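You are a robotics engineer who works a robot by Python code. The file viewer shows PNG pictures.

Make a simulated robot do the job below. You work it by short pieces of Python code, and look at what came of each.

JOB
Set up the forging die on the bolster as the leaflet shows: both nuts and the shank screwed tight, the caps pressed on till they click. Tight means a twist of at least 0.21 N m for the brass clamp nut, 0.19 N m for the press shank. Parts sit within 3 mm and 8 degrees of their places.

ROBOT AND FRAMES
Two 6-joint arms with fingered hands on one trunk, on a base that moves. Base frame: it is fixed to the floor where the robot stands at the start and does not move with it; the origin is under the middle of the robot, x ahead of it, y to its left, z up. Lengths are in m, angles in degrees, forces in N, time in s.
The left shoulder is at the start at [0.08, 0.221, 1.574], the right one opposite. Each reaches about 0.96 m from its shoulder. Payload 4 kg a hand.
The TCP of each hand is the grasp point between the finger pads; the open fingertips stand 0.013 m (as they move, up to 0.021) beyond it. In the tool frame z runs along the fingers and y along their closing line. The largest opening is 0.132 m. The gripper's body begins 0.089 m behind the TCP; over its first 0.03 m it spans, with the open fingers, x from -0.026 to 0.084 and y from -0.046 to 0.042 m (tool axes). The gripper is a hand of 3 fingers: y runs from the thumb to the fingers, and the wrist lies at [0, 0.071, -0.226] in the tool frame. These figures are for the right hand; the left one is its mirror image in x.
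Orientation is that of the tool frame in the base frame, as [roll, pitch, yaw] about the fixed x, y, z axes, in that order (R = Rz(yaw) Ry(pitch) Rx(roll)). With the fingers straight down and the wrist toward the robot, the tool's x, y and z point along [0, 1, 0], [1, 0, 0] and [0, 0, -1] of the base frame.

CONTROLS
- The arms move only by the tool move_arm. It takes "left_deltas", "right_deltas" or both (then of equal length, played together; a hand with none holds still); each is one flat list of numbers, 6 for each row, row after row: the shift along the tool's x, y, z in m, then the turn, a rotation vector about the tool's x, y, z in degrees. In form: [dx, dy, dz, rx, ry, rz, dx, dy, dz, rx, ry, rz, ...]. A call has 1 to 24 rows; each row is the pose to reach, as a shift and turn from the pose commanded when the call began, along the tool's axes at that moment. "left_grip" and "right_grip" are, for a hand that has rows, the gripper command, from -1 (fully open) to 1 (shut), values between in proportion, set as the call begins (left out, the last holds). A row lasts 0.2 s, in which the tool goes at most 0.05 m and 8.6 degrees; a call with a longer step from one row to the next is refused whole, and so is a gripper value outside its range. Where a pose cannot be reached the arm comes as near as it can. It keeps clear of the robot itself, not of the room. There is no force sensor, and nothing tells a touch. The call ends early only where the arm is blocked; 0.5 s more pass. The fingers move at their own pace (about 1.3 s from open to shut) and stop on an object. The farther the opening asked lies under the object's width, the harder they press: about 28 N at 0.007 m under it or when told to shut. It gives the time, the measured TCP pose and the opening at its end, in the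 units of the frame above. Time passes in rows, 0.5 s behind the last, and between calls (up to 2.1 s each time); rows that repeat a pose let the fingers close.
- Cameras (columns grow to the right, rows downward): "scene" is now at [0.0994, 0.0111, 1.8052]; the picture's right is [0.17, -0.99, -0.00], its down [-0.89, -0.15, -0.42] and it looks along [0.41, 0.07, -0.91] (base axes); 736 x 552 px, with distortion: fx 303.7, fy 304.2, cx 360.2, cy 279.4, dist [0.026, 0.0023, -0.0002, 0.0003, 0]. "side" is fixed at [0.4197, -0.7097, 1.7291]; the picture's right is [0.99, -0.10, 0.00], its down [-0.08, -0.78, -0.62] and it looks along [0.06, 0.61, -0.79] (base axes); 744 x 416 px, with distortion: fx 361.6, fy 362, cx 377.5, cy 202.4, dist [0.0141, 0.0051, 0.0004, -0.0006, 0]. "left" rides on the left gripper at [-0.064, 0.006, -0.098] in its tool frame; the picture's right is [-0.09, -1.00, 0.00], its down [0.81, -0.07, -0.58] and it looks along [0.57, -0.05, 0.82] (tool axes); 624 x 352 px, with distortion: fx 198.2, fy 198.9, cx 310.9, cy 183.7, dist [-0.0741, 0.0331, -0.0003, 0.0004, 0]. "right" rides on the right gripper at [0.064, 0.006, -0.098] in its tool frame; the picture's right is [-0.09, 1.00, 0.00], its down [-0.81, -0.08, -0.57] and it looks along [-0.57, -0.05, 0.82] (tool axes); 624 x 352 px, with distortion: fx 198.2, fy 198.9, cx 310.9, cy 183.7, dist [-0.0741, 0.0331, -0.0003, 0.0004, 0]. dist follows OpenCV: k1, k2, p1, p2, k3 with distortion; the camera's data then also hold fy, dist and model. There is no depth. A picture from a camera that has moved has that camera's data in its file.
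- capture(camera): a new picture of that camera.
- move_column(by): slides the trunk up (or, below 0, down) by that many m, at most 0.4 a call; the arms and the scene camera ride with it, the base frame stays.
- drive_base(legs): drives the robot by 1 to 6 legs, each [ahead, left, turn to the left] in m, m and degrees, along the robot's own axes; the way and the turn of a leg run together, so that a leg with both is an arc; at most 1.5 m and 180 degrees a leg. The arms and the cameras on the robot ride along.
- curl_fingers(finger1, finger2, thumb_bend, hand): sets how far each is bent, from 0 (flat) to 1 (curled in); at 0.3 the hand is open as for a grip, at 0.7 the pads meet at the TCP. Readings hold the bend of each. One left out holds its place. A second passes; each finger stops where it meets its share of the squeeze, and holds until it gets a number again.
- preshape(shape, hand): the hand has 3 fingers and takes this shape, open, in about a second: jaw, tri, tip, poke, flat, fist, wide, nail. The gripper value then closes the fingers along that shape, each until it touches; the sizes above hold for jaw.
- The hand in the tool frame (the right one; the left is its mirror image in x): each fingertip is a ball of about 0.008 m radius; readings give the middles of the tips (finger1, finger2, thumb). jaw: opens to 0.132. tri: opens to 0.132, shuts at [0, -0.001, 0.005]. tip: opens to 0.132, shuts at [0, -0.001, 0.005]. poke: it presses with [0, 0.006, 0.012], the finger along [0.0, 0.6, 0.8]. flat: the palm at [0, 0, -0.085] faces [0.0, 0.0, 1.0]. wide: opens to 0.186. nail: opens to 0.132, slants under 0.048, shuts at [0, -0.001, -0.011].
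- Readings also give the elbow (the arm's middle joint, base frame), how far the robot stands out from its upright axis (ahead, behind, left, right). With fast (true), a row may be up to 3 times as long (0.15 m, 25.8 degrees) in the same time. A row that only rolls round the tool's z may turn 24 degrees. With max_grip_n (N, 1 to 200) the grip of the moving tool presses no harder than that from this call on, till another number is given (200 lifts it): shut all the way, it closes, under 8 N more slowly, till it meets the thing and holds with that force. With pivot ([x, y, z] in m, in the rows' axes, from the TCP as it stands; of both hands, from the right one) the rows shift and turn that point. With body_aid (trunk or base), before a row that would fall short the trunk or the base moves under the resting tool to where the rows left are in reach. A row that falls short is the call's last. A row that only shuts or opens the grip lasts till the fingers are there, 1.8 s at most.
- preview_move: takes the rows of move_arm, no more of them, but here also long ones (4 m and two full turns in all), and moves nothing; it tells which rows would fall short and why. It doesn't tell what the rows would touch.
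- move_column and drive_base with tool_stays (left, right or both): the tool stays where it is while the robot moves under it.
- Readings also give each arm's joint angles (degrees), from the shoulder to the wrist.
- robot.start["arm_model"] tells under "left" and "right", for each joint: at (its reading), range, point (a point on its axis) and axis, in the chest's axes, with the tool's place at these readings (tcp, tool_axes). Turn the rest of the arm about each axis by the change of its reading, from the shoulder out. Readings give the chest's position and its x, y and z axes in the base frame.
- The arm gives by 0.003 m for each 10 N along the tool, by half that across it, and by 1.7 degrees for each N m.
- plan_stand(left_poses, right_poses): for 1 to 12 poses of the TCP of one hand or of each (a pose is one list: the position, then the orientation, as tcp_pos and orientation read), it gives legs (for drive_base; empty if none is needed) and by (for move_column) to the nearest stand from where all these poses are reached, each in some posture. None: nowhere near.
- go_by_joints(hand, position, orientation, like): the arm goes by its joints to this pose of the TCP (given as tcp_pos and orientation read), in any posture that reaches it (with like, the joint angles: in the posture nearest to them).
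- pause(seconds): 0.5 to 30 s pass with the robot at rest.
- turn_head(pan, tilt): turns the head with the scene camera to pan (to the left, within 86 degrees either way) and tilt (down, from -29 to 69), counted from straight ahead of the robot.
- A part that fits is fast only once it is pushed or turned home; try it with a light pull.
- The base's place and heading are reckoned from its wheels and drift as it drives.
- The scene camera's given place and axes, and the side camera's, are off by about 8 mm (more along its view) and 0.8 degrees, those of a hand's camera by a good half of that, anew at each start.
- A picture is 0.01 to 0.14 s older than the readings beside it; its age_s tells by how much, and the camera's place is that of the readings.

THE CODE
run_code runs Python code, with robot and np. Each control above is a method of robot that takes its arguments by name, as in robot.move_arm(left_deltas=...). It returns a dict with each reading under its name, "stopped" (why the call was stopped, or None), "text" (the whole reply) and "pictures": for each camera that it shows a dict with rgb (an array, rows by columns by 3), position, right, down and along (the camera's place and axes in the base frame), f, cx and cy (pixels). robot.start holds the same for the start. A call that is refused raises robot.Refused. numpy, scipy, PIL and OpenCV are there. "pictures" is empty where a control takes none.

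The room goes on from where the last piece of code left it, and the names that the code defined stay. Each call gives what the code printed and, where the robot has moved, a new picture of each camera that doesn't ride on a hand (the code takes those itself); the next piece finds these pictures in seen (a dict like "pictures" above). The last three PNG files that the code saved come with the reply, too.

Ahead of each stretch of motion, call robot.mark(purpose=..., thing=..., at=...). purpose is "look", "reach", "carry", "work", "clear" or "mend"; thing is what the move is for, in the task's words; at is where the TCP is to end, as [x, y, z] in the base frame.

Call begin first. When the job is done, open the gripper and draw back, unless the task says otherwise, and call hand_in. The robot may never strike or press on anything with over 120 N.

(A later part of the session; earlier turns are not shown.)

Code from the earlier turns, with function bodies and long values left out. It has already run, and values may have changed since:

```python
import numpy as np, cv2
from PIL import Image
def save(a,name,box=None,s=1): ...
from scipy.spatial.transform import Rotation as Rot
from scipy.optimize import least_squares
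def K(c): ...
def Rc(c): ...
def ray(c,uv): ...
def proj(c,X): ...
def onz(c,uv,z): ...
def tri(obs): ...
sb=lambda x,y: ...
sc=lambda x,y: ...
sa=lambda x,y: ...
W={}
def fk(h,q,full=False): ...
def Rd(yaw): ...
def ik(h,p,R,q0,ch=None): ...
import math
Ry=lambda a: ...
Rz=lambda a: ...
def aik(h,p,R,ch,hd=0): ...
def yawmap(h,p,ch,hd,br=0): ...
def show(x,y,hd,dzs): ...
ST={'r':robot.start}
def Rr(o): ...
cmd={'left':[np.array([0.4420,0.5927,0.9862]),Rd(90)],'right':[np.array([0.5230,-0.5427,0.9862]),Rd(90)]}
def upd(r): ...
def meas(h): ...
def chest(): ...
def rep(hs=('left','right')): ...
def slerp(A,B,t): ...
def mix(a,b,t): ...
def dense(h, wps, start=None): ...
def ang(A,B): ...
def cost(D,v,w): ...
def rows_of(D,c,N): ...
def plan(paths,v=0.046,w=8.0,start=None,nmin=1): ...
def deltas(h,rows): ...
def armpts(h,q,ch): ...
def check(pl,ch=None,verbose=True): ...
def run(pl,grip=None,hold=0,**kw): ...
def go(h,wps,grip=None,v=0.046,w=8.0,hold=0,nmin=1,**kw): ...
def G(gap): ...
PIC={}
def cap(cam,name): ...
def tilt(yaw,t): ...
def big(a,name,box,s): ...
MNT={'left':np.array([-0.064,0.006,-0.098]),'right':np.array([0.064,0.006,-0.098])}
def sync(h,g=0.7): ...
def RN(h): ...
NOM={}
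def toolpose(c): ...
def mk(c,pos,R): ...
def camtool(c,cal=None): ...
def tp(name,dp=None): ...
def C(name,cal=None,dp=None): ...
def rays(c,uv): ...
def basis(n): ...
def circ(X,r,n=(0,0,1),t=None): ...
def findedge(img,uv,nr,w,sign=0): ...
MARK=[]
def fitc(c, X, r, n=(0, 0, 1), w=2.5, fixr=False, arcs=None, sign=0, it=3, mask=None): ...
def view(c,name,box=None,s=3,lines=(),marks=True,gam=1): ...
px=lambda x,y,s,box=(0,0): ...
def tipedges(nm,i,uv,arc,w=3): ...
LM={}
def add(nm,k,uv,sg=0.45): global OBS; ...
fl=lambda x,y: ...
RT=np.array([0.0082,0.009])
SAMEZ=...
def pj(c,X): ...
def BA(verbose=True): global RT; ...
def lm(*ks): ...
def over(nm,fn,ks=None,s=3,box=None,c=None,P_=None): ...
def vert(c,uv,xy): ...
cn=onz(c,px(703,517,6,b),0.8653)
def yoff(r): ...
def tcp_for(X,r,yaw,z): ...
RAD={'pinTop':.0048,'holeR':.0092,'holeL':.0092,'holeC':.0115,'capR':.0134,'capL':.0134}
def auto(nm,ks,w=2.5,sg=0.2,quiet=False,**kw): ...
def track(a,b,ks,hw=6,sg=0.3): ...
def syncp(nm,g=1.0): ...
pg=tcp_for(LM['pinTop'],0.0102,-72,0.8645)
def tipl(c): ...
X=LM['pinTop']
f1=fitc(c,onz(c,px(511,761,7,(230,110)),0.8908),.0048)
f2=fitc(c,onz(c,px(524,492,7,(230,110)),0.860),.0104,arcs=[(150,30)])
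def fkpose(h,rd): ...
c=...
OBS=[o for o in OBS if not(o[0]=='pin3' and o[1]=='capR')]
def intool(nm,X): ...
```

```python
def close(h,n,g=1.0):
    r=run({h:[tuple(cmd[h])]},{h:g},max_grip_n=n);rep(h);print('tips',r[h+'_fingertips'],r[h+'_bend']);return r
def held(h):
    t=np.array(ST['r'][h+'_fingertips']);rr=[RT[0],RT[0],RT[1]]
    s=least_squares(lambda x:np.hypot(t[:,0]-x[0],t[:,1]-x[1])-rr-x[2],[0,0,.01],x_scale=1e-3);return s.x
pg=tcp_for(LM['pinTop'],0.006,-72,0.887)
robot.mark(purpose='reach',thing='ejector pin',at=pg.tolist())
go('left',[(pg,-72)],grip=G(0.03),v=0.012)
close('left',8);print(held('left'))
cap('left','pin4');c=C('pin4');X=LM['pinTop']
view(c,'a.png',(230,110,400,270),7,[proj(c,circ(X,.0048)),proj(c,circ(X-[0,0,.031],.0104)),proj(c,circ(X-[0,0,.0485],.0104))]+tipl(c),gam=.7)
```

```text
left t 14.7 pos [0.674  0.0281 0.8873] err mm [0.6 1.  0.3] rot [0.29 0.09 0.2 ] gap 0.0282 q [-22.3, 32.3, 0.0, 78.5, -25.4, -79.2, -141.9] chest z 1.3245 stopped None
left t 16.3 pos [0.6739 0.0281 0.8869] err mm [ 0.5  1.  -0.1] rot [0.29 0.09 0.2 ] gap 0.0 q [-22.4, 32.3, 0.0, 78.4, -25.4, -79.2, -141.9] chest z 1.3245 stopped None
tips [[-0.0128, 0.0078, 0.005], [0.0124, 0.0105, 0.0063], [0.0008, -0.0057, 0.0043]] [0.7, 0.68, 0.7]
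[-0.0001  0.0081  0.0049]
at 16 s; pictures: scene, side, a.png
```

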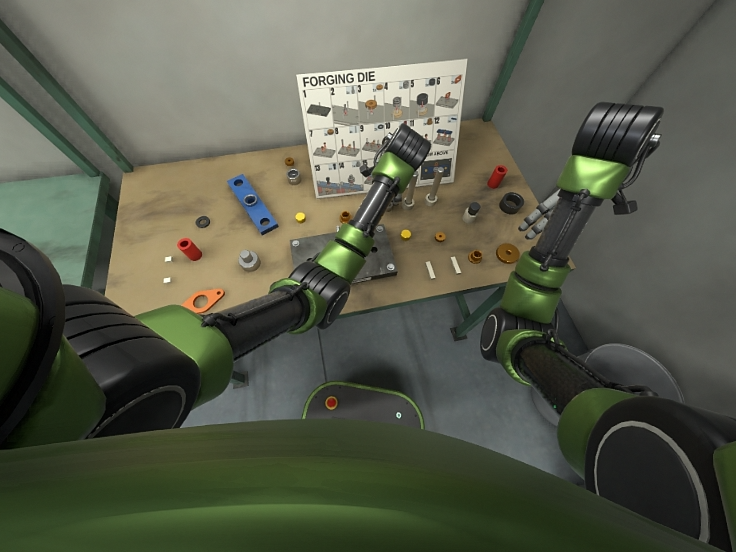

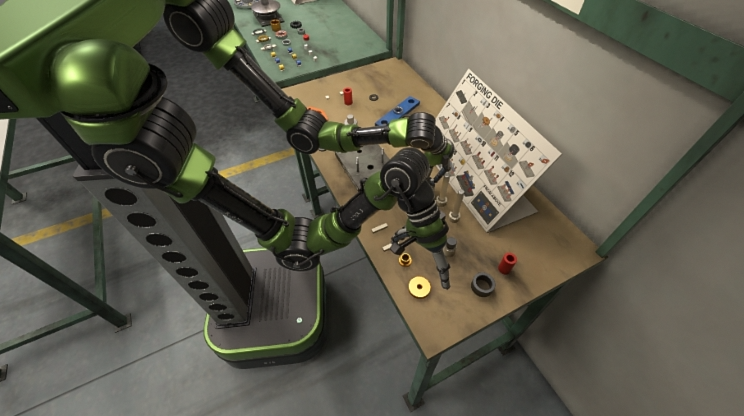

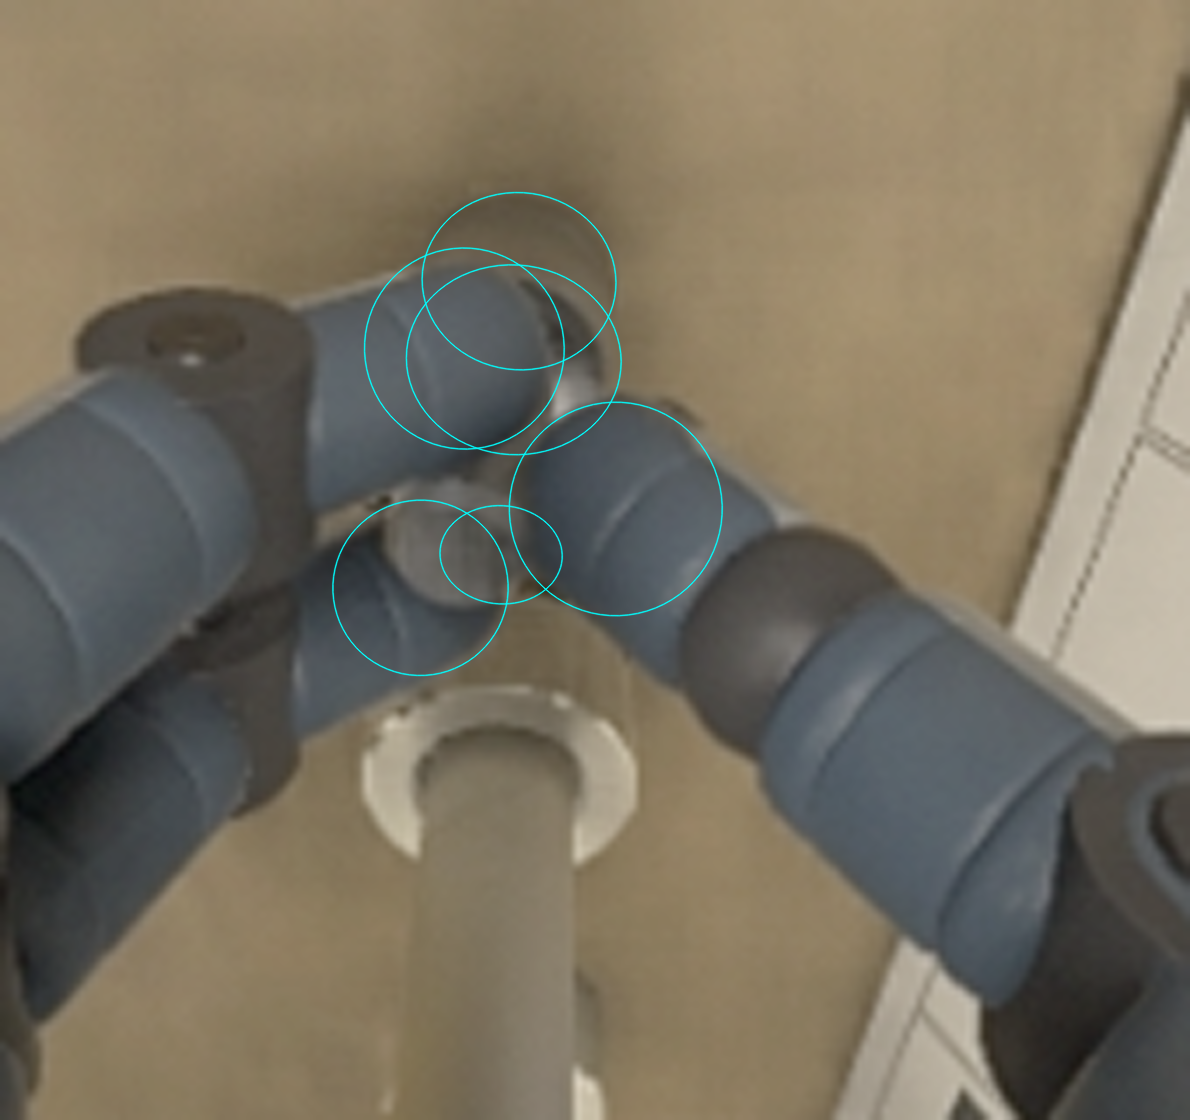

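```python
cap('left','pin5');c=C('pin5');X=LM['pinTop']
a=view(PIC['pin4'],None,(260,125,340,215),10,gam=.7);b=view(c,None,(260,125,340,215),10,gam=.7)
Image.fromarray(np.hstack([a,b])).save('a.png')
print(PIC['pin5']['age_s'],PIC['pin4']['age_s'])
s=seen['scene']['rgb'];save(s,'b.png',(360,160,440,230),10)
```

```text
0.03 0.03
at 16 s; pictures: a.png, b.png
```

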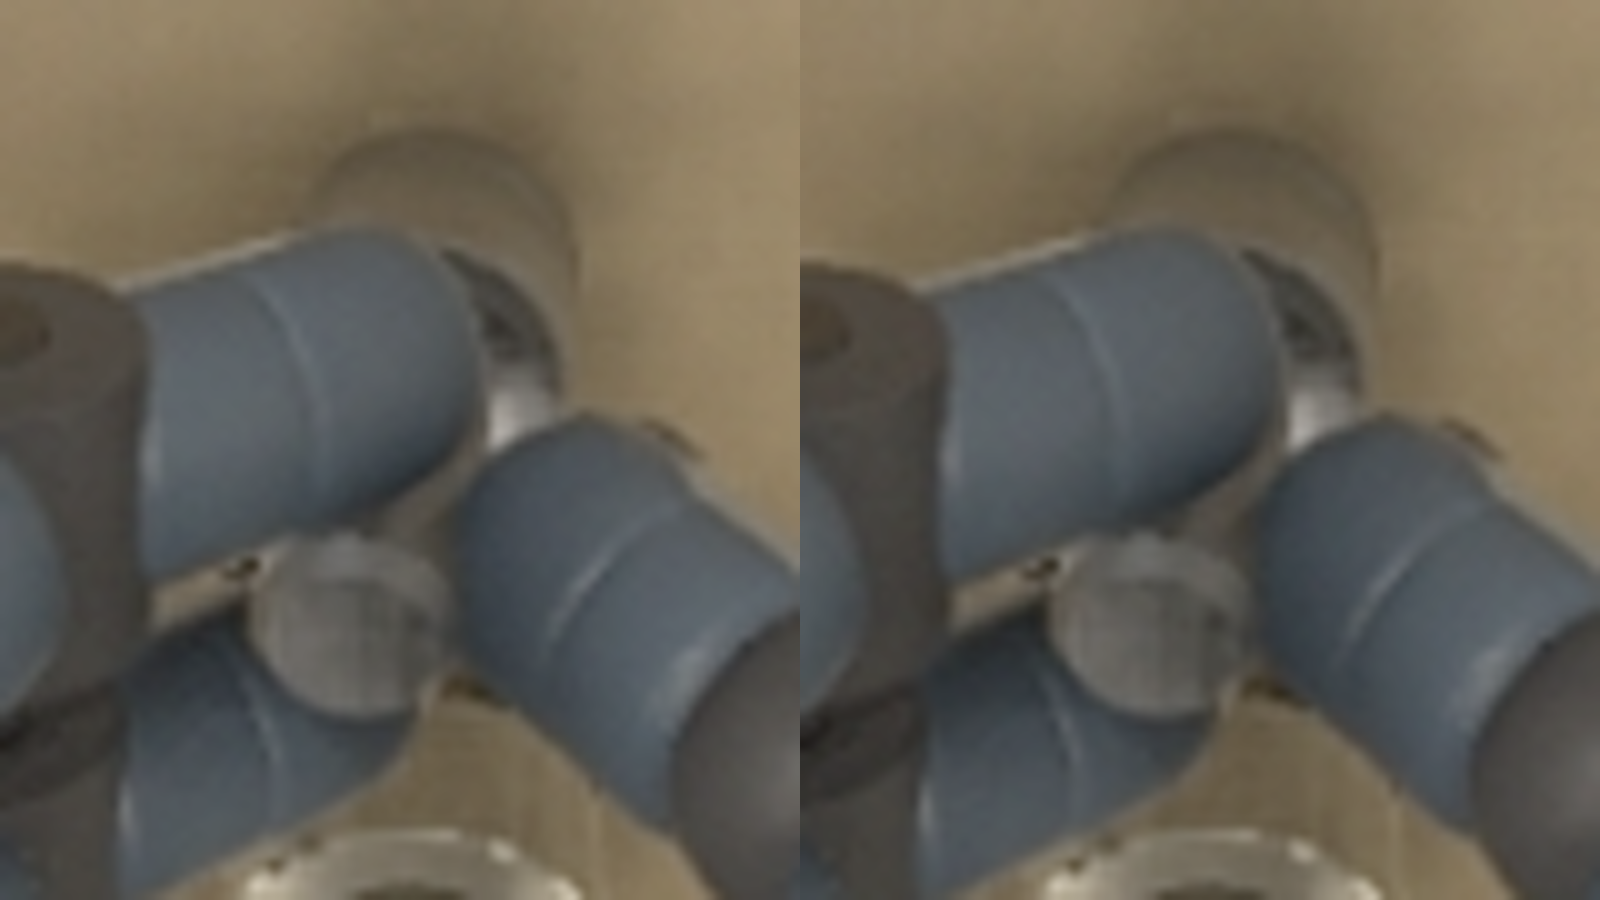

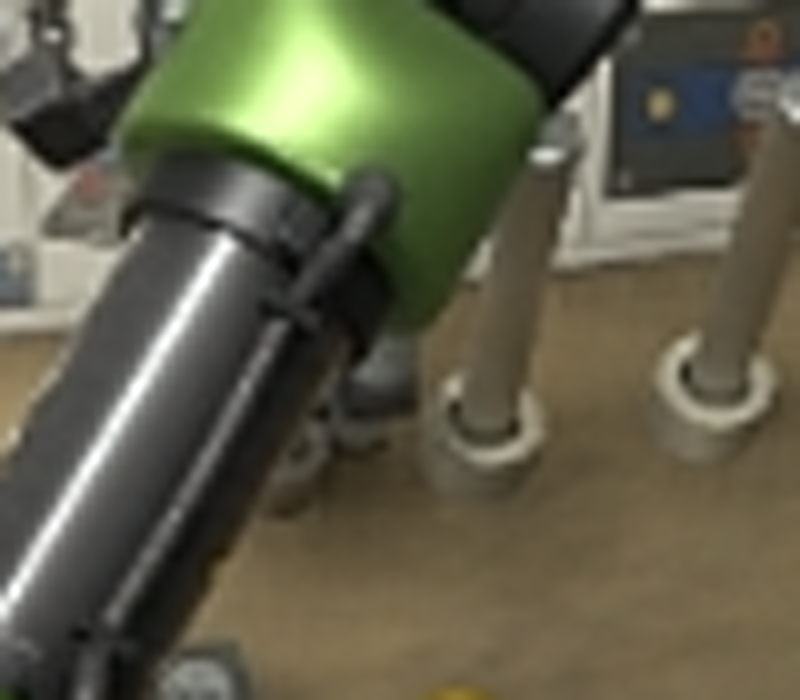

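```python
def onx(c,uv,x):
    o,d=ray(c,uv);return o+d*(x-o[0])/d[0]
for nm,pts in [('pin3',[('f dist',px(657,470,3),-.022),('f mid',px(465,600,3),-.024),('t mid',px(1350,718,3),-.013),('t dist',px(1138,612,3),0)]),
               ('pin1',[('f dist',px(628,471,3),-.022),('f mid',px(435,606,3),-.024),('t mid',px(1370,730,3),-.013),('t dist',px(1162,612,3),0)]),
               ('pin4',[('f dist',px(195,342,7,(230,110)),-.022),('t dist',px(790,640,7,(230,110)),0)]),
               ('left0',[('f dist',px(304,320,2),-.022),('f mid',px(240,412,2),-.024),('t mid',px(930,500,2),-.013)])]:
    c=camtool(PIC[nm]);print(nm,[(k,onx(c,uv,x).round(4).tolist()) for k,uv,x in pts])
def yawrange(h,p,dz):
    ch=np.array([0.005,0,1.574+dz]);ok=[y for y in range(-180,180,5) if (lambda o:o and o[0][1]>3)(aik(h,np.array(p),Rd(y),ch))]
    seg=[];
    for y in ok:
        if seg and y-seg[-1][1]==5: seg[-1][1]=y
        else: seg.append([y,y])
    return seg
for dz in(-0.25,-0.14,-0.11,-0.05,0):
    print(dz)
    for h,k,z in[('left','holeC',.96),('left','holeC',.89),('left','die',.855),('left','die',.95),('left','flange',.85),('left','studNtop',.93),('left','studFtop',.93),('right','holeC',.96),('right','holeC',.88),('right','ringtop',.86),('right','studNtop',.93),('right','studFtop',.93)]:
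        print('  ',h,k,z,yawrange(h,[*LM[k][:2],z],dz))
view(PIC['pin4'],'a.png',None,3,gam=.7)
```

```text
pin3 [('f dist', [-0.022, 0.0412, -0.0146]), ('f mid', [-0.024, 0.0481, -0.0473]), ('t mid', [-0.013, -0.0522, -0.0455]), ('t dist', [0.0, -0.0383, -0.0123])]
pin1 [('f dist', [-0.022, 0.0451, -0.0156]), ('f mid', [-0.024, 0.0503, -0.0485]), ('t mid', [-0.013, -0.0538, -0.0473]), ('t dist', [0.0, -0.0429, -0.0118])]
pin4 [('f dist', [-0.022, 0.0243, -0.0138]), ('t dist', [0.0, -0.0184, -0.0122])]
left0 [('f dist', [-0.022, 0.0663, -0.0218]), ('f mid', [-0.024, 0.0557, -0.0509]), ('t mid', [-0.013, -0.0552, -0.0501])]
-0.25
   left holeC 0.96 [[-160, -120], [-85, -50]]
   left holeC 0.89 [[-175, -115], [-90, -30]]
   left die 0.855 [[-175, -90], [-70, 15]]
   left die 0.95 [[-180, -95], [-70, 25], [170, 175]]
   left flange 0.85 [[-120, -55], [-30, 30]]
   left studNtop 0.93 [[-170, -125], [-95, -45]]
   left studFtop 0.93 [[-170, -115], [-85, -35]]
   right holeC 0.96 [[-120, -65], [-35, 25]]
   right holeC 0.88 [[-135, -60], [-35, 40]]
   right ringtop 0.86 [[-180, -110], [-85, -10], [170, 175]]
   right studNtop 0.93 [[-120, -60], [-35, 25]]
   right studFtop 0.93 [[-135, -65], [-35, 35]]
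-0.14
   left holeC 0.96 [[-180, -115], [-90, -20], [175, 175]]
   left holeC 0.89 [[-180, -115], [-90, -10], [160, 175]]
   left die 0.855 [[-130, -90], [-70, -30]]
   left die 0.95 [[-170, -90], [-70, 10]]
   left flange 0.85 [[-145, -55], [-35, 55]]
   left studNtop 0.93 [[-180, -120], [-95, -25], [165, 175]]
   left studFtop 0.93 [[-180, -110], [-90, -10], [170, 175]]
   right holeC 0.96 [[-140, -60], [-35, 45]]
   right holeC 0.88 [[-160, -60], [-40, 65]]
   right ringtop 0.86 [[-145, -110], [-90, -50]]
   right studNtop 0.93 [[-140, -60], [-35, 45]]
   right studFtop 0.93 [[-160, -65], [-40, 60]]
-0.11
   left holeC 0.96 [[-180, -115], [-90, -15], [170, 175]]
   left holeC 0.89 [[-180, -115], [-95, 0], [155, 175]]
   left die 0.855 [[-110, -90], [-70, -50]]
   left die 0.95 [[-160, -90], [-70, 0]]
   left flange 0.85 [[-150, -55], [-35, 60]]
   left studNtop 0.93 [[-180, -120], [-95, -15], [160, 175]]
   left studFtop 0.93 [[-180, -110], [-90, -5], [165, 175]]
   right holeC 0.96 [[-150, -60], [-35, 50]]
   right holeC 0.88 [[-175, -60], [-40, 75]]
   right ringtop 0.86 [[-125, -105], [-90, -70]]
   right studNtop 0.93 [[-150, -60], [-35, 55]]
   right studFtop 0.93 [[-170, -60], [-40, 70]]
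-0.05
   left holeC 0.96 [[-180, -115], [-95, -5], [155, 175]]
   left holeC 0.89 [[-180, -115], [-95, 15], [140, 175]]
   left die 0.855 []
   left die 0.95 [[-135, -90], [-70, -25]]
   left flange 0.85 [[-170, -50], [-35, 80]]
   left studNtop 0.93 [[-180, -120], [-100, -5], [150, 175]]
   left studFtop 0.93 [[-180, -110], [-90, 10], [150, 175]]
   right holeC 0.96 [[-165, -60], [-40, 65]]
   right holeC 0.88 [[-180, -60], [-40, 80]]
   right ringtop 0.86 []
   right studNtop 0.93 [[-165, -60], [-35, 70]]
   right studFtop 0.93 [[-170, -60], [-40, 70]]
0
   left holeC 0.96 [[-180, -115], [-95, 10], [145, 175]]
   left holeC 0.89 [[-180, -110], [-95, 40], [115, 175]]
   left die 0.855 []
   left die 0.95 [[-95, -90], [-75, -65]]
   left flange 0.85 [[-180, -50], [-35, 110], [165, 175]]
   left studNtop 0.93 [[-180, -115], [-100, 10], [135, 175]]
   left studFtop 0.93 [[-180, -110], [-90, 30], [130, 175]]
   right holeC 0.96 [[-180, -60], [-40, 175]]
   right holeC 0.88 [[-140, -55], [-40, 45]]
   right ringtop 0.86 []
   right studNtop 0.93 [[-180, -55], [-40, 95], [170, 175]]
   right studFtop 0.93 [[-140, -60], [-40, 40]]
at 16 s; pictures: a.png
```

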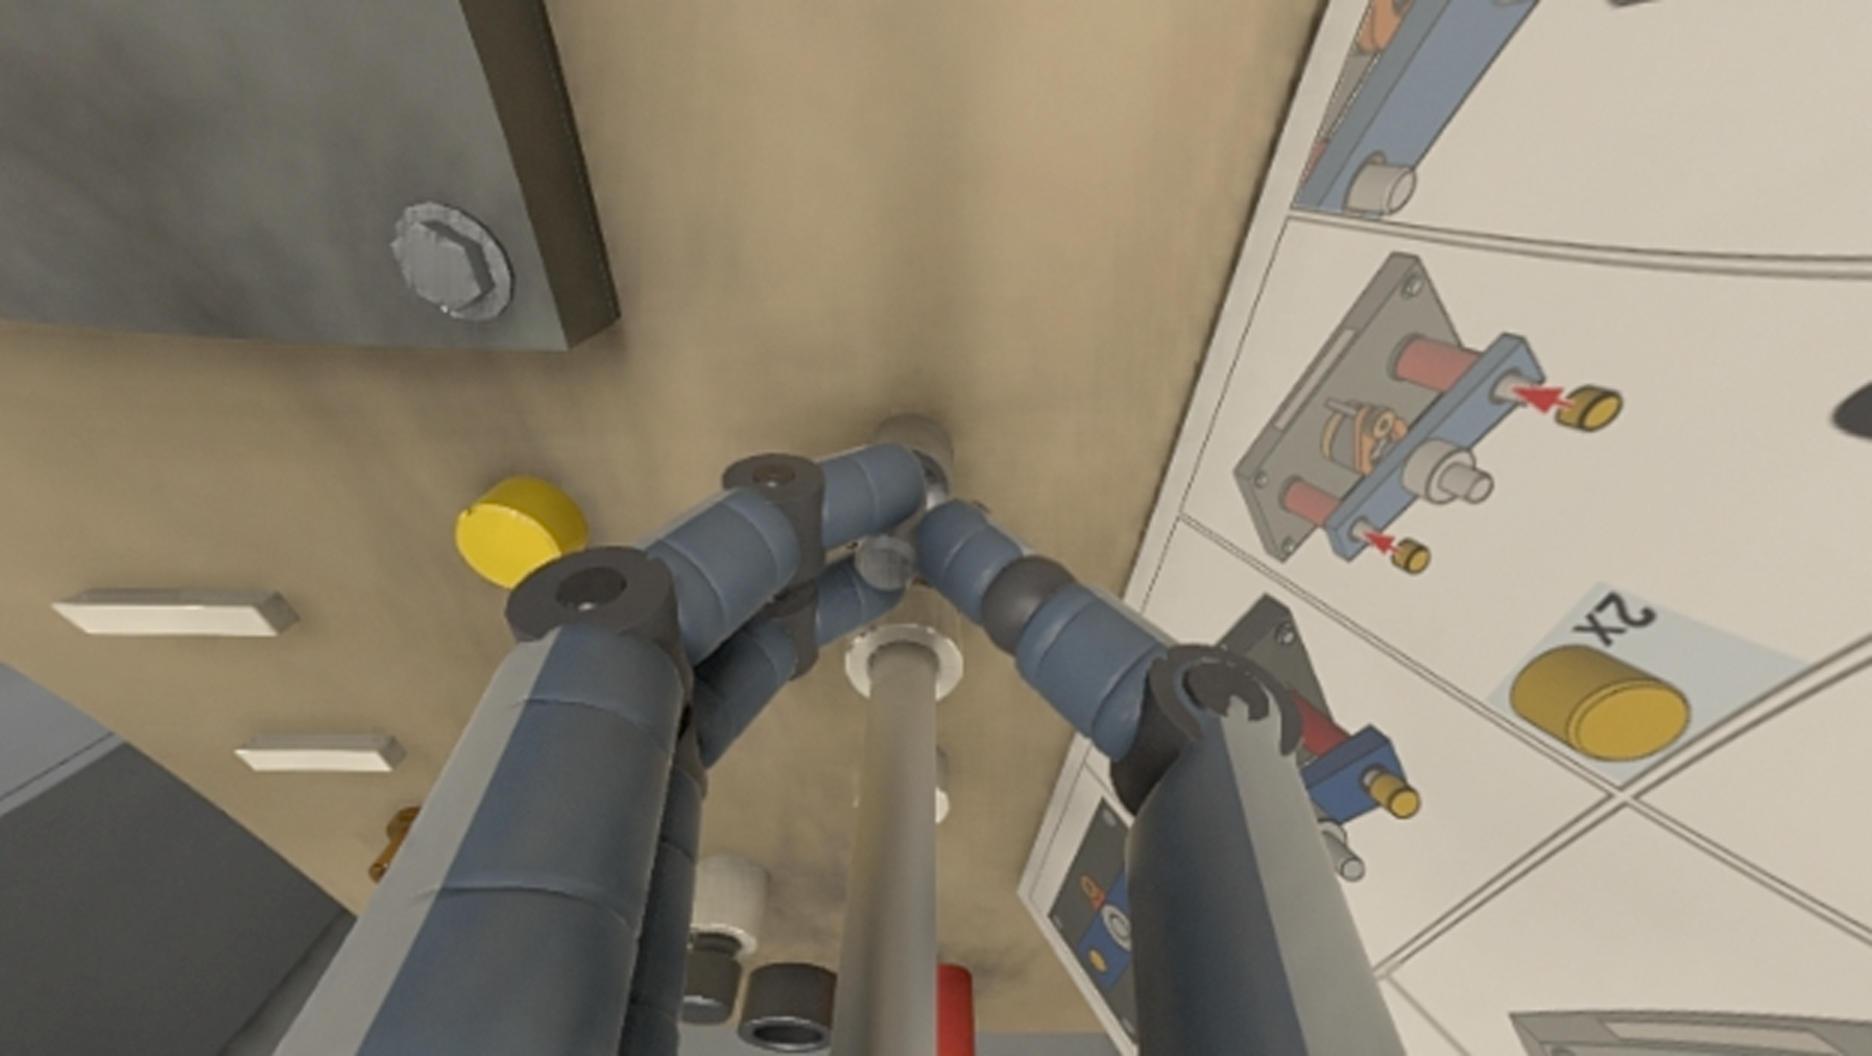

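```python
H=LM['holeC'].copy();yw=-15
pe=np.array([H[0],H[1],0.925])-Rd(yw)@[0,0.004,0]
robot.mark(purpose='carry',thing='ejector pin',at=pe.tolist())
z0=chest()[2];r=robot.move_column(by=0.12,tool_stays='right');cmd['left'][0]=cmd['left'][0]+[0,0,0.12];upd(r);rep()
cap('left','pin6')
pl=plan({'left':[(pe*[1,1,0]+[0,0,0.985],-28,0.03),(pe,yw,0,0.5)]});check(pl)
view(PIC['pin6'],'a.png',(230,110,400,270),7,gam=.7)
print(r['left_fingertips'])
```

```text
left t 18.6 pos [0.673  0.0284 1.0048] err mm [-0.4  1.3 -2.2] rot [0.29 0.09 0.2 ] gap 0.0 q [-22.4, 32.3, 0.0, 78.5, -25.4, -79.2, -141.9] chest z 1.4439 stopped None
right t 18.6 pos [ 0.5543 -0.3285  1.0299] err mm [-0.4  1.8 -0.2] rot [-0.02  0.11 -0.15] gap 0.1319 q [6.5, 14.8, 0.0, 110.3, -29.2, -95.4, -141.9] chest z 1.4439 stopped None
left 10 rows; margins [33, 28, 22, 17, 12, 8, 6, 6, 6, 6] max jump 7 end q [ -23.    6.    0.  103.  -43. -109.  -97.] elbow z min 1.076
[[-0.0123, 0.0065, 0.0034], [0.0124, 0.0105, 0.0063], [0.0, -0.0054, 0.004]]
at 19 s; pictures: scene, side, a.png
```

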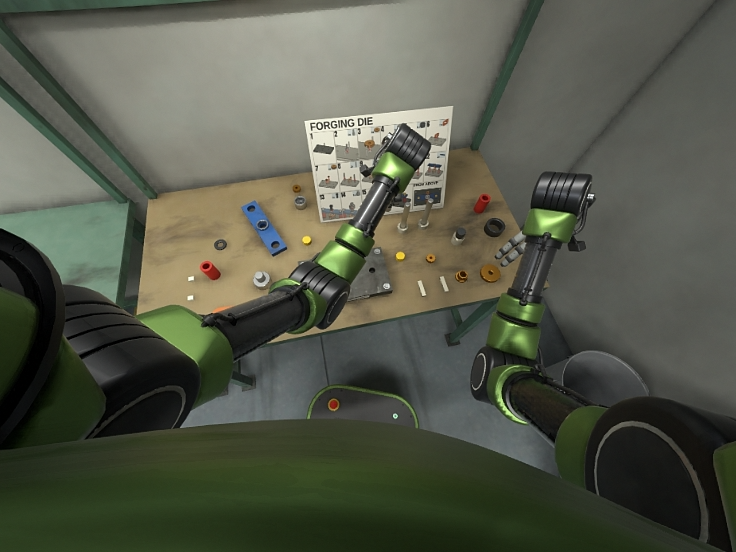

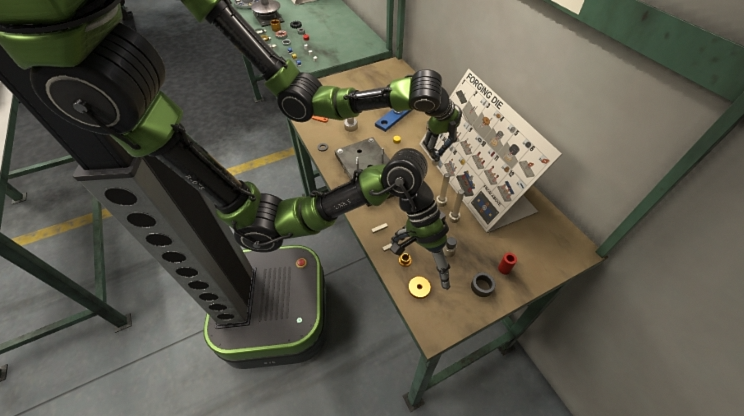

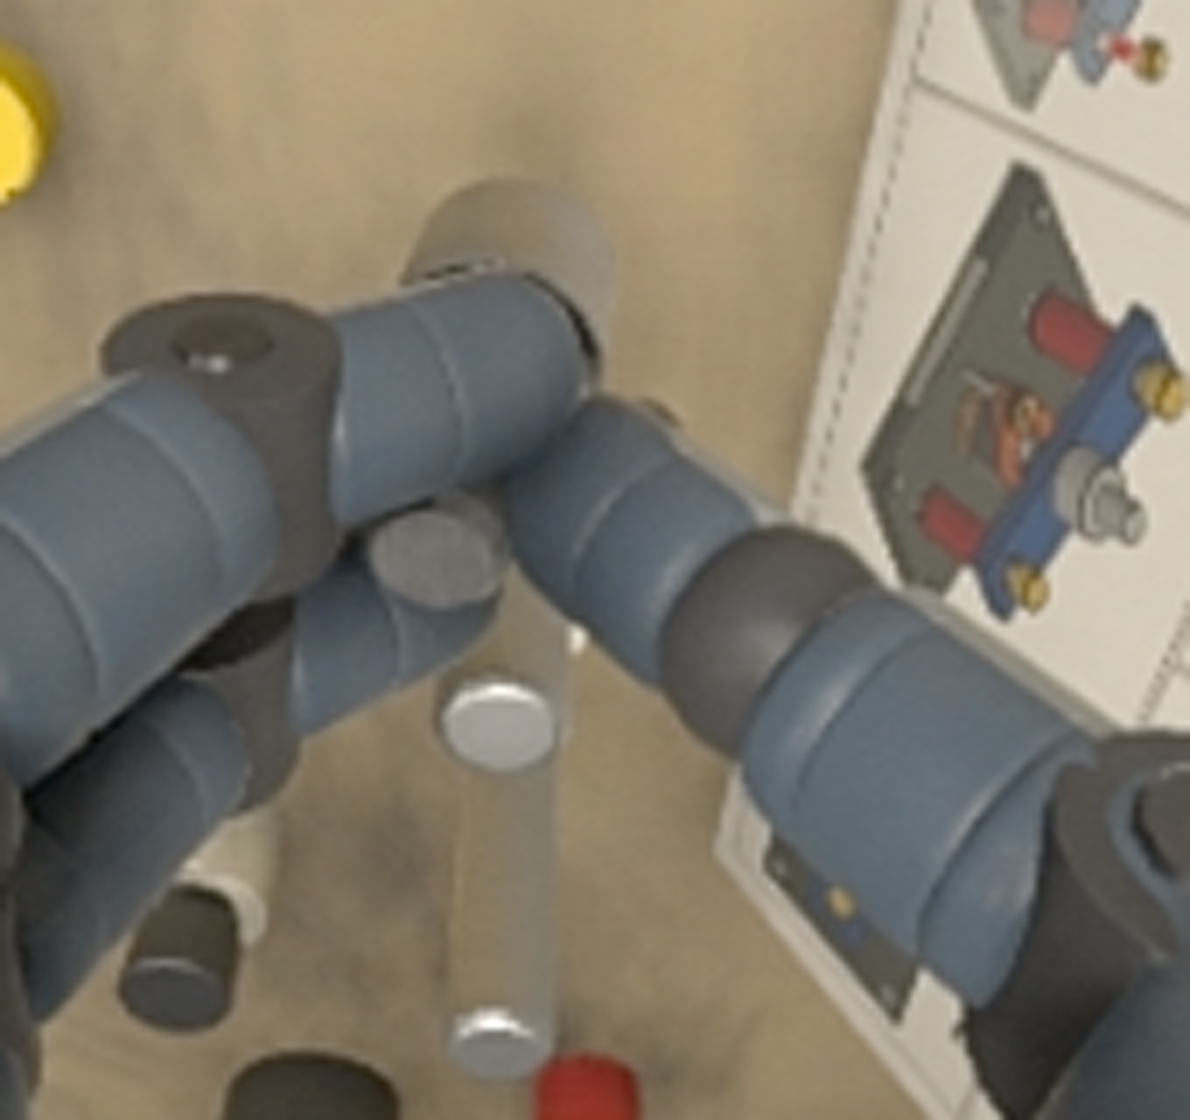

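```python
def pinpose(nm,top0=(0,0.009,-0.004),bot0=(0,0.003,0.0445)):
    c=camtool(PIC[nm]);n=np.array(bot0)-top0
    for i in range(2):
        t=fitc(c,top0,.00475,n,fixr=True,w=3);b=fitc(c,bot0,.0104,n,fixr=True,w=3,arcs=[(205,355)]);n=b['X']-t['X'];top0=t['X'];bot0=b['X']
        if i==0: MARK.clear()
    n/=np.linalg.norm(n);print('top',t['X'],t['med'],'bot',b['X'],b['med'],'lean',np.degrees(n[:2]).round(1));return t['X'],b['X'],n
c=camtool(PIC['pin6'])
t0=onz(c,px(434,556,7,(230,110)),-0.004);b0=onz(c,px(519,268,7,(230,110)),0.0445)
T_,B_,N_=pinpose('pin6',t0,b0);view(c,'a.png',(260,125,340,215),10)
```

```text
top [ 0.0014  0.0091 -0.004 ] 0.31931306618025196 bot [-0.0015  0.0041  0.0445] 0.21173146429541123 lean [-3.4 -5.9]
at 19 s; pictures: a.png
```

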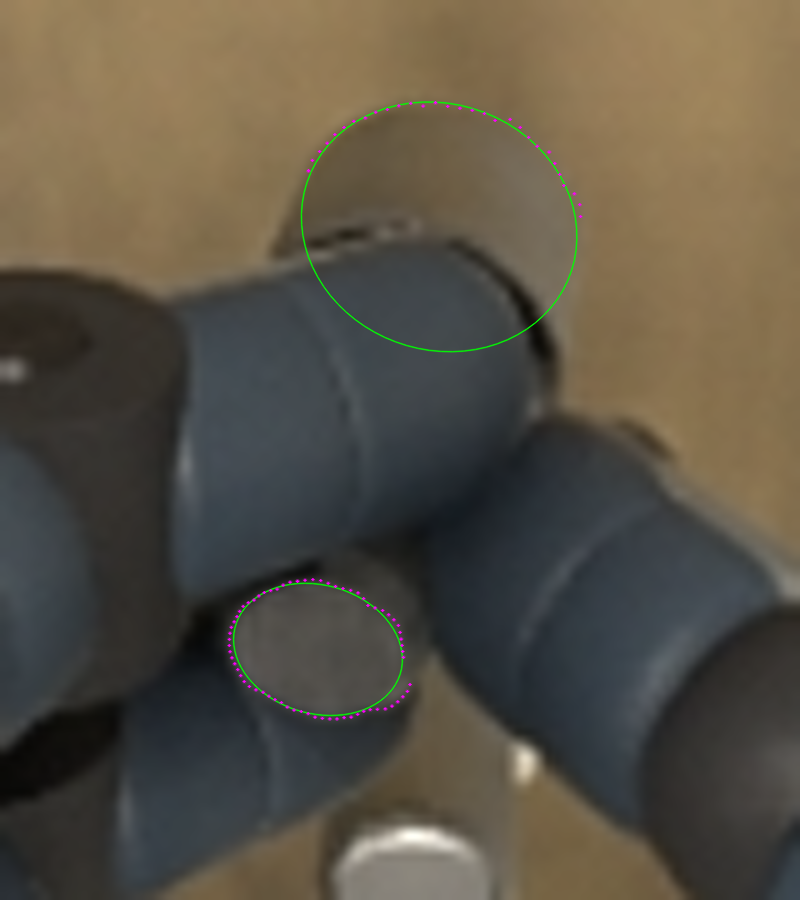

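```python
def upright(yaw,n):
    n=np.array(n,float);n/=np.linalg.norm(n);ax=np.cross(n,[0,0,1.]);s=np.linalg.norm(ax)
    return Rd(yaw)@Rot.from_rotvec(ax/max(s,1e-9)*math.asin(s)).as_matrix()
Bp=np.array([-0.0021,0.0041,0.043]);Np=np.array([-0.05,-0.103,1])
yw=-16;Re=upright(yw,Np);pe=np.array([H[0],H[1],0.880])-Re@Bp
cmd['left'][0]+=[0,0.0005,-0.001]
pl=plan({'left':[(pe*[1,1,0]+[0,0,0.985],upright(-30,Np),0.03),(pe,Re,0,0.5)]});check(pl)
print(pe,[ (Re.T@(LM[k]-pe)).round(3) for k in('studNtop','studFtop')])
if check(pl,verbose=False):
    robot.mark(purpose='carry',thing='ejector pin',at=pe.tolist())
    run(pl);rep('left');print(ST['r']['left_fingertips'])
    cap('left','pin7');c=C('pin7');view(c,'a.png',None,3,[proj(c,circ(LM[k],RAD[k])) for k in('holeC','holeL','holeR')]+[proj(c,circ(LM[k],.004)) for k in('studNtop','studFtop')],gam=.7)
```

```text
left 10 rows; margins [33, 28, 22, 17, 13, 9, 9, 9, 9, 9] max jump 8 end q [ -19.    4.    0.  106.  -36. -106.  -97.] elbow z min 1.073
[0.4821 0.1331 0.9224] [array([-0.036,  0.038, -0.005]), array([ 0.037, -0.017, -0.007])]
left t 21.1 pos [0.482  0.1339 0.9229] err mm [-0.1  0.8  0.5] rot [ 0.1   0.44 -0.25] gap 0.0 q [-18.9, 4.1, 0.0, 106.2, -35.7, -106.1, -97.8] chest z 1.4448 stopped None
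[[-0.0123, 0.0065, 0.0034], [0.0124, 0.0105, 0.0063], [0.0, -0.0054, 0.004]]
at 21 s; pictures: scene, side, a.png
```

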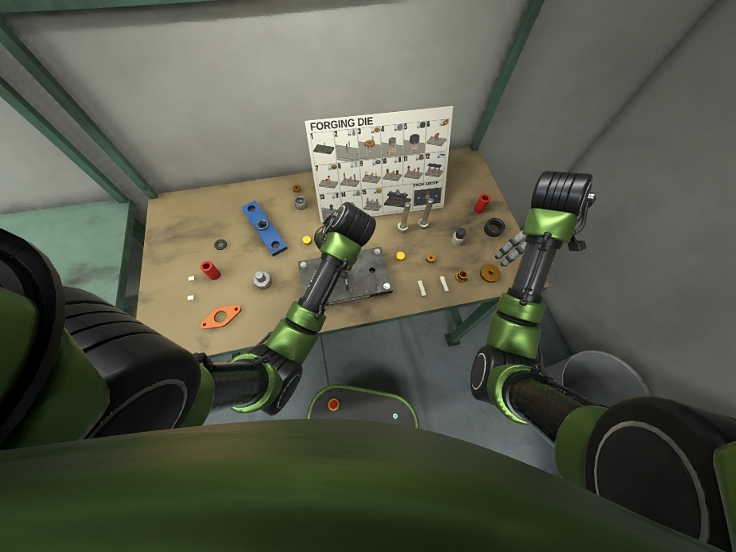

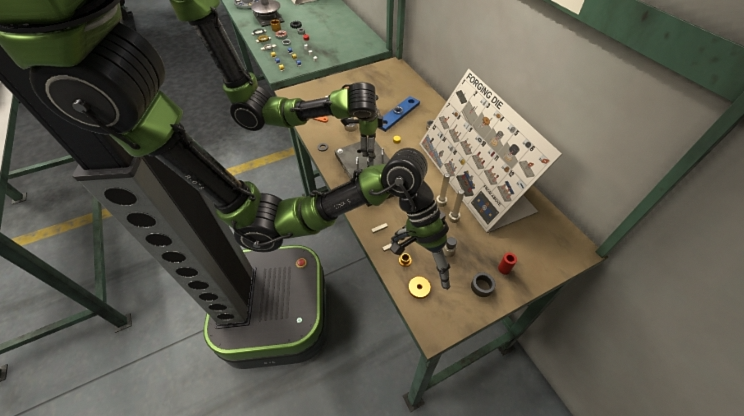

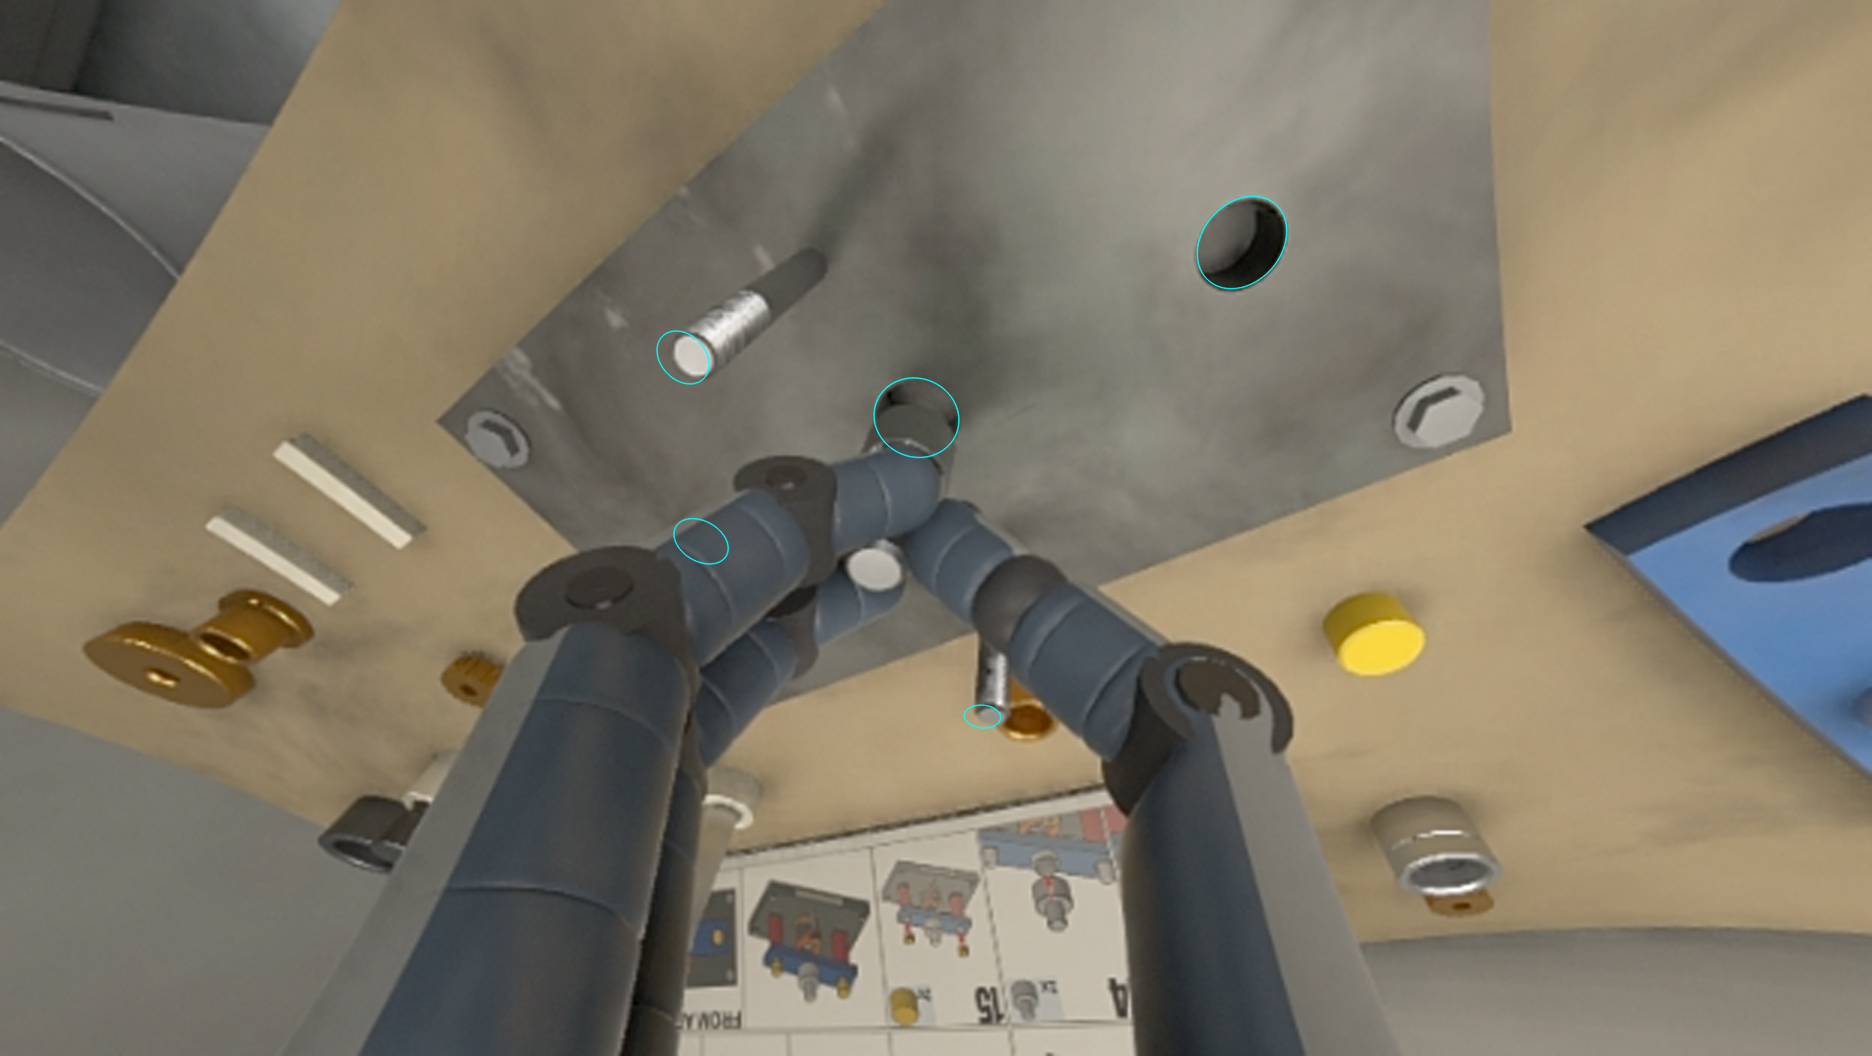

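```python
RAD.update(studNtop=.0029,studFtop=.0029)
auto('pin7',['holeL','capL']);c=C('pin7')
f=fitc(c,onz(c,px(691,355,3),.93),.0029);print('studN',f);add('pin7','studNtop',f['uv'],.25)
f=fitc(c,LM['holeC'],.0115,arcs=[(185,355)],w=2);print('holeC',f);fH=f
for k,uv,sg in[('studFtop',(988,717),.7),('die',(1449,876),.6),('nutL',(1461,906),.6),('disc',(163,679),.7),('nutR',(468,691),.6),('g4',(873,848),.6),('g5',(976,830),.6),('boltFL',(1444,416),.8),('boltNR',(490,442),.8),('bushF',(1025,720),.6),('white1',(343,499),.7)]: add('pin7',k,px(*uv,3),sg)
add('scene0','nutL',sb(564,107),.4);LM['nutL']=W['nutL']+[0,0,.012];SAMEZ+=[('nutL','nutR'),('bushF','bushR')]
view(c,'a.png',(270,110,345,205),12,gam=.7)
BA();lm('holeC','holeL','holeR','studNtop','studFtop','die','nutL','disc')
T_,B_,N_=pinpose('pin7',(0.0004,0.0091,-0.0055),(-0.0021,0.0041,0.043));view(PIC['pin7'],'b.png',(270,110,345,205),12,gam=.7)
p,R=tp('pin7');print('pin bottom',p+R@B_,'axis',R@N_,'hole',onz(C('pin7'),fH['uv'],LM['holeC'][2]),'mid',(LM['holeL']+LM['holeR'])/2,(LM['studNtop']+LM['studFtop'])/2, 'tp-cmd',p-cmd['left'][0])
```

```text
pin7 holeL d mm [ 0.5 -0.2] r 9.31 med 0.06 n 72
pin7 capL d mm [1.3 1.5] r 13.71 med 0.15 n 72
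studN {'X': array([0.4371, 0.1085, 0.93  ]), 'r': np.float64(0.002959534898988196), 'uv': array([230.6143, 118.3496]), 'med': 0.06933979840109133, 'n': 72}
holeC {'X': array([0.4807, 0.1249, 0.8651]), 'r': np.float64(0.011537816356261317), 'uv': array([305.1197, 140.3766]), 'med': 0.07736389920519549, 'n': 32}
left [ 1.7 -4.9  4.4] [-0.39  0.04 -0.1 ] sd [0.3 0.3 0.4] [0.1  0.1  0.07]
right [-3.   2.1  4.8] [-0.15 -0.24 -0.09] sd [0.4 0.4 0.4] [0.18 0.12 0.1 ]
scene [-4.1  0.3 -6.4] [ 0.29  0.31 -0.09] sd [3.1 3.9 1.7] [0.24 0.19 0.14]
side [ -1.1  -0.6 -15.4] [ 0.21  0.02 -0.01] sd [3.3 2.7 2.3] [0.13 0.16 0.13]
tips [0.0079 0.009 ]
holeC [0.4798 0.1249 0.8653] [0.7 1.  0.8]
holeL [0.4489 0.2036 0.8653] [0.5 0.6 0.8]
holeR [0.5116 0.0452 0.8652] [0.5 0.4 0.8]
studNtop [0.437  0.108  0.9291] [0.4 0.6 0.7]
studFtop [0.5225 0.1405 0.9291] [0.6 0.6 0.7]
die [0.7268 0.3225 0.8696] [2.6 1.6 1.7]
nutL [0.7912 0.3544 0.8546] [2.  1.4 0.9]
disc [ 0.5716 -0.3106  0.8519] [0.8 0.8 1.1]
top [ 0.0002  0.0091 -0.0055] 0.1341408769848685 bot [-0.0026  0.0039  0.043 ] 0.11955684450440922 lean [-3.2 -6.1]
pin bottom [0.4788 0.1259 0.8804] axis [-0.0127  0.0071 -0.9999] hole [0.48   0.1247 0.8653] mid [0.4803 0.1244 0.8652] [0.4798 0.1243 0.9291] tp-cmd [-0.0002  0.0006  0.0004]
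at 21 s; pictures: a.png, b.png
```

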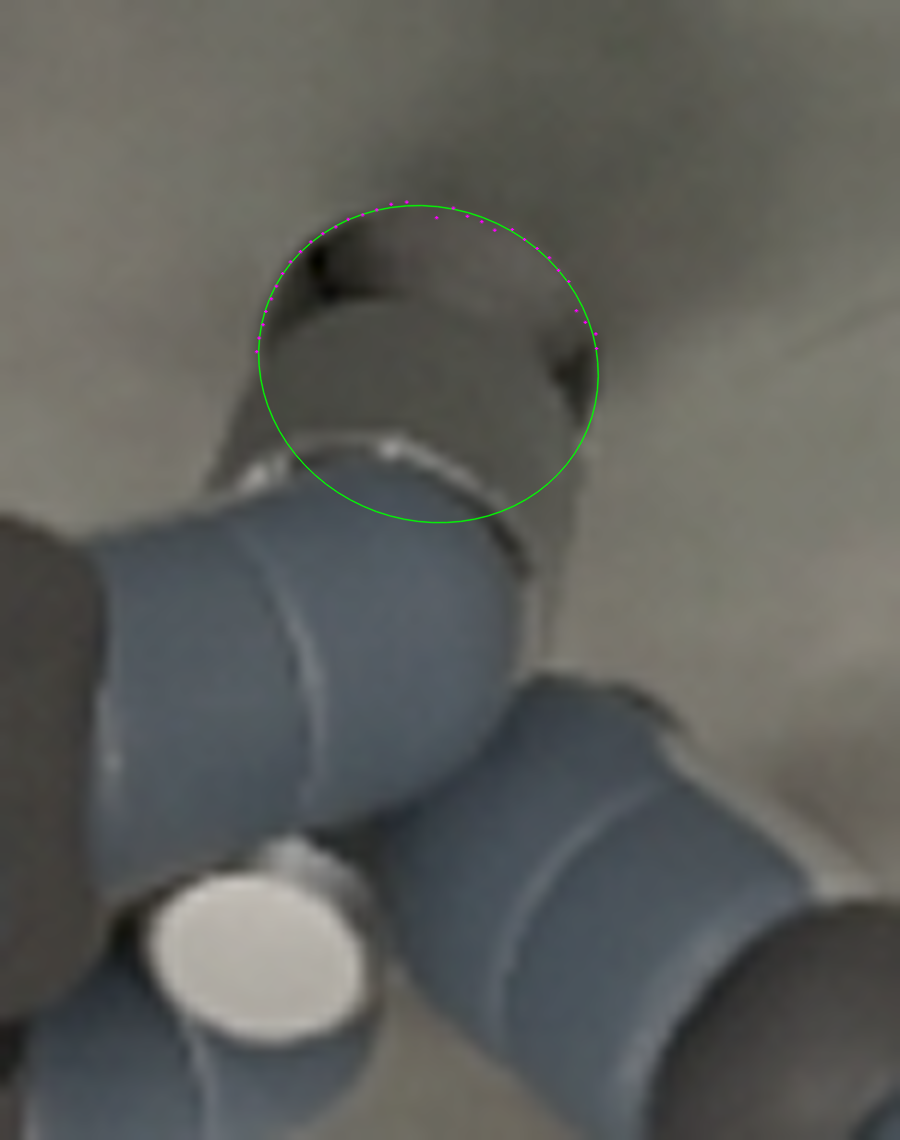

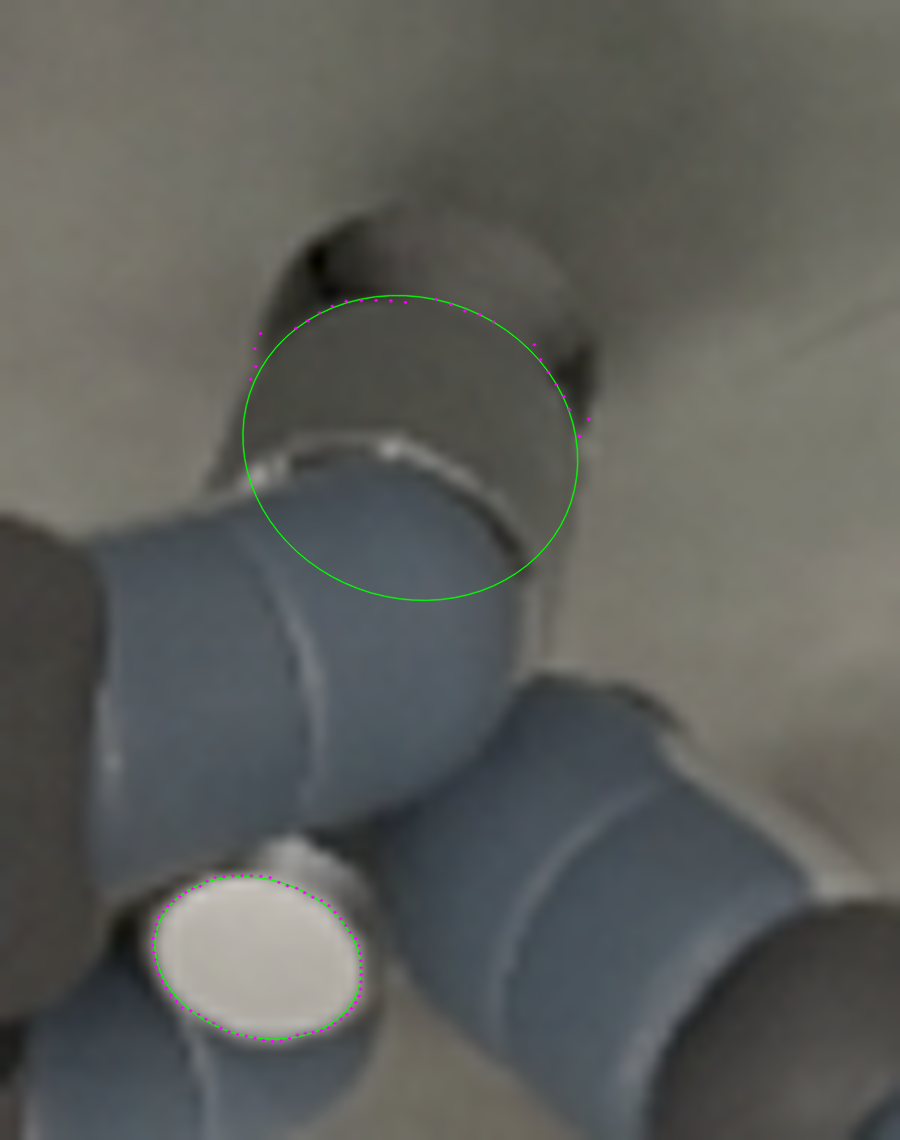

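```python
add('pin7','holeC',fH['uv'],.3)
c=C('pin7')
for d in(.014,.016,.018,.02,.023):
    f=fitc(c,LM['holeL']-[0,0,d],.0093,fixr=True,arcs=[(340,90)],w=1.5);print(d,((f['X']-LM['holeL'])*1e3).round(1),round(f['med'],2))
MARK.clear()
p0,R0=cmd['left'];d=np.array([0.0011,-0.0012,0])
robot.mark(purpose='carry',thing='ejector pin',at=(p0+d+[0,0,-0.0315]).tolist())
go('left',[(p0+d+[0,0,-0.008],None,0.002),(p0+d+[0,0,-0.0315],None)],v=0.006)
print(ST['r']['left_fingertips'])
cap('left','pin8');c=C('pin8');view(c,'a.png',(250,110,365,225),9,[proj(c,circ(LM['holeC'],.0115))],gam=.7)
```

```text
0.014 [ -1.2  -1.8 -14. ] 0.08
0.016 [ -0.8  -1.2 -16. ] 0.06
0.018 [ -0.3  -0.5 -18. ] 0.05
0.02 [  0.1   0.1 -20. ] 0.05
0.023 [  0.8   1.1 -23. ] 0.05
left t 22.8 pos [0.4836 0.1336 0.8913] err mm [0.4 1.7 0.4] rot [ 0.12  0.12 -0.14] gap 0.0 q [-19.0, 3.1, 0.0, 101.9, -35.2, -101.6, -94.5] chest z 1.4448 stopped None
[[-0.0123, 0.0065, 0.0034], [0.0124, 0.0105, 0.0063], [-0.0003, -0.0045, 0.0038]]
at 23 s; pictures: scene, side, a.png
```

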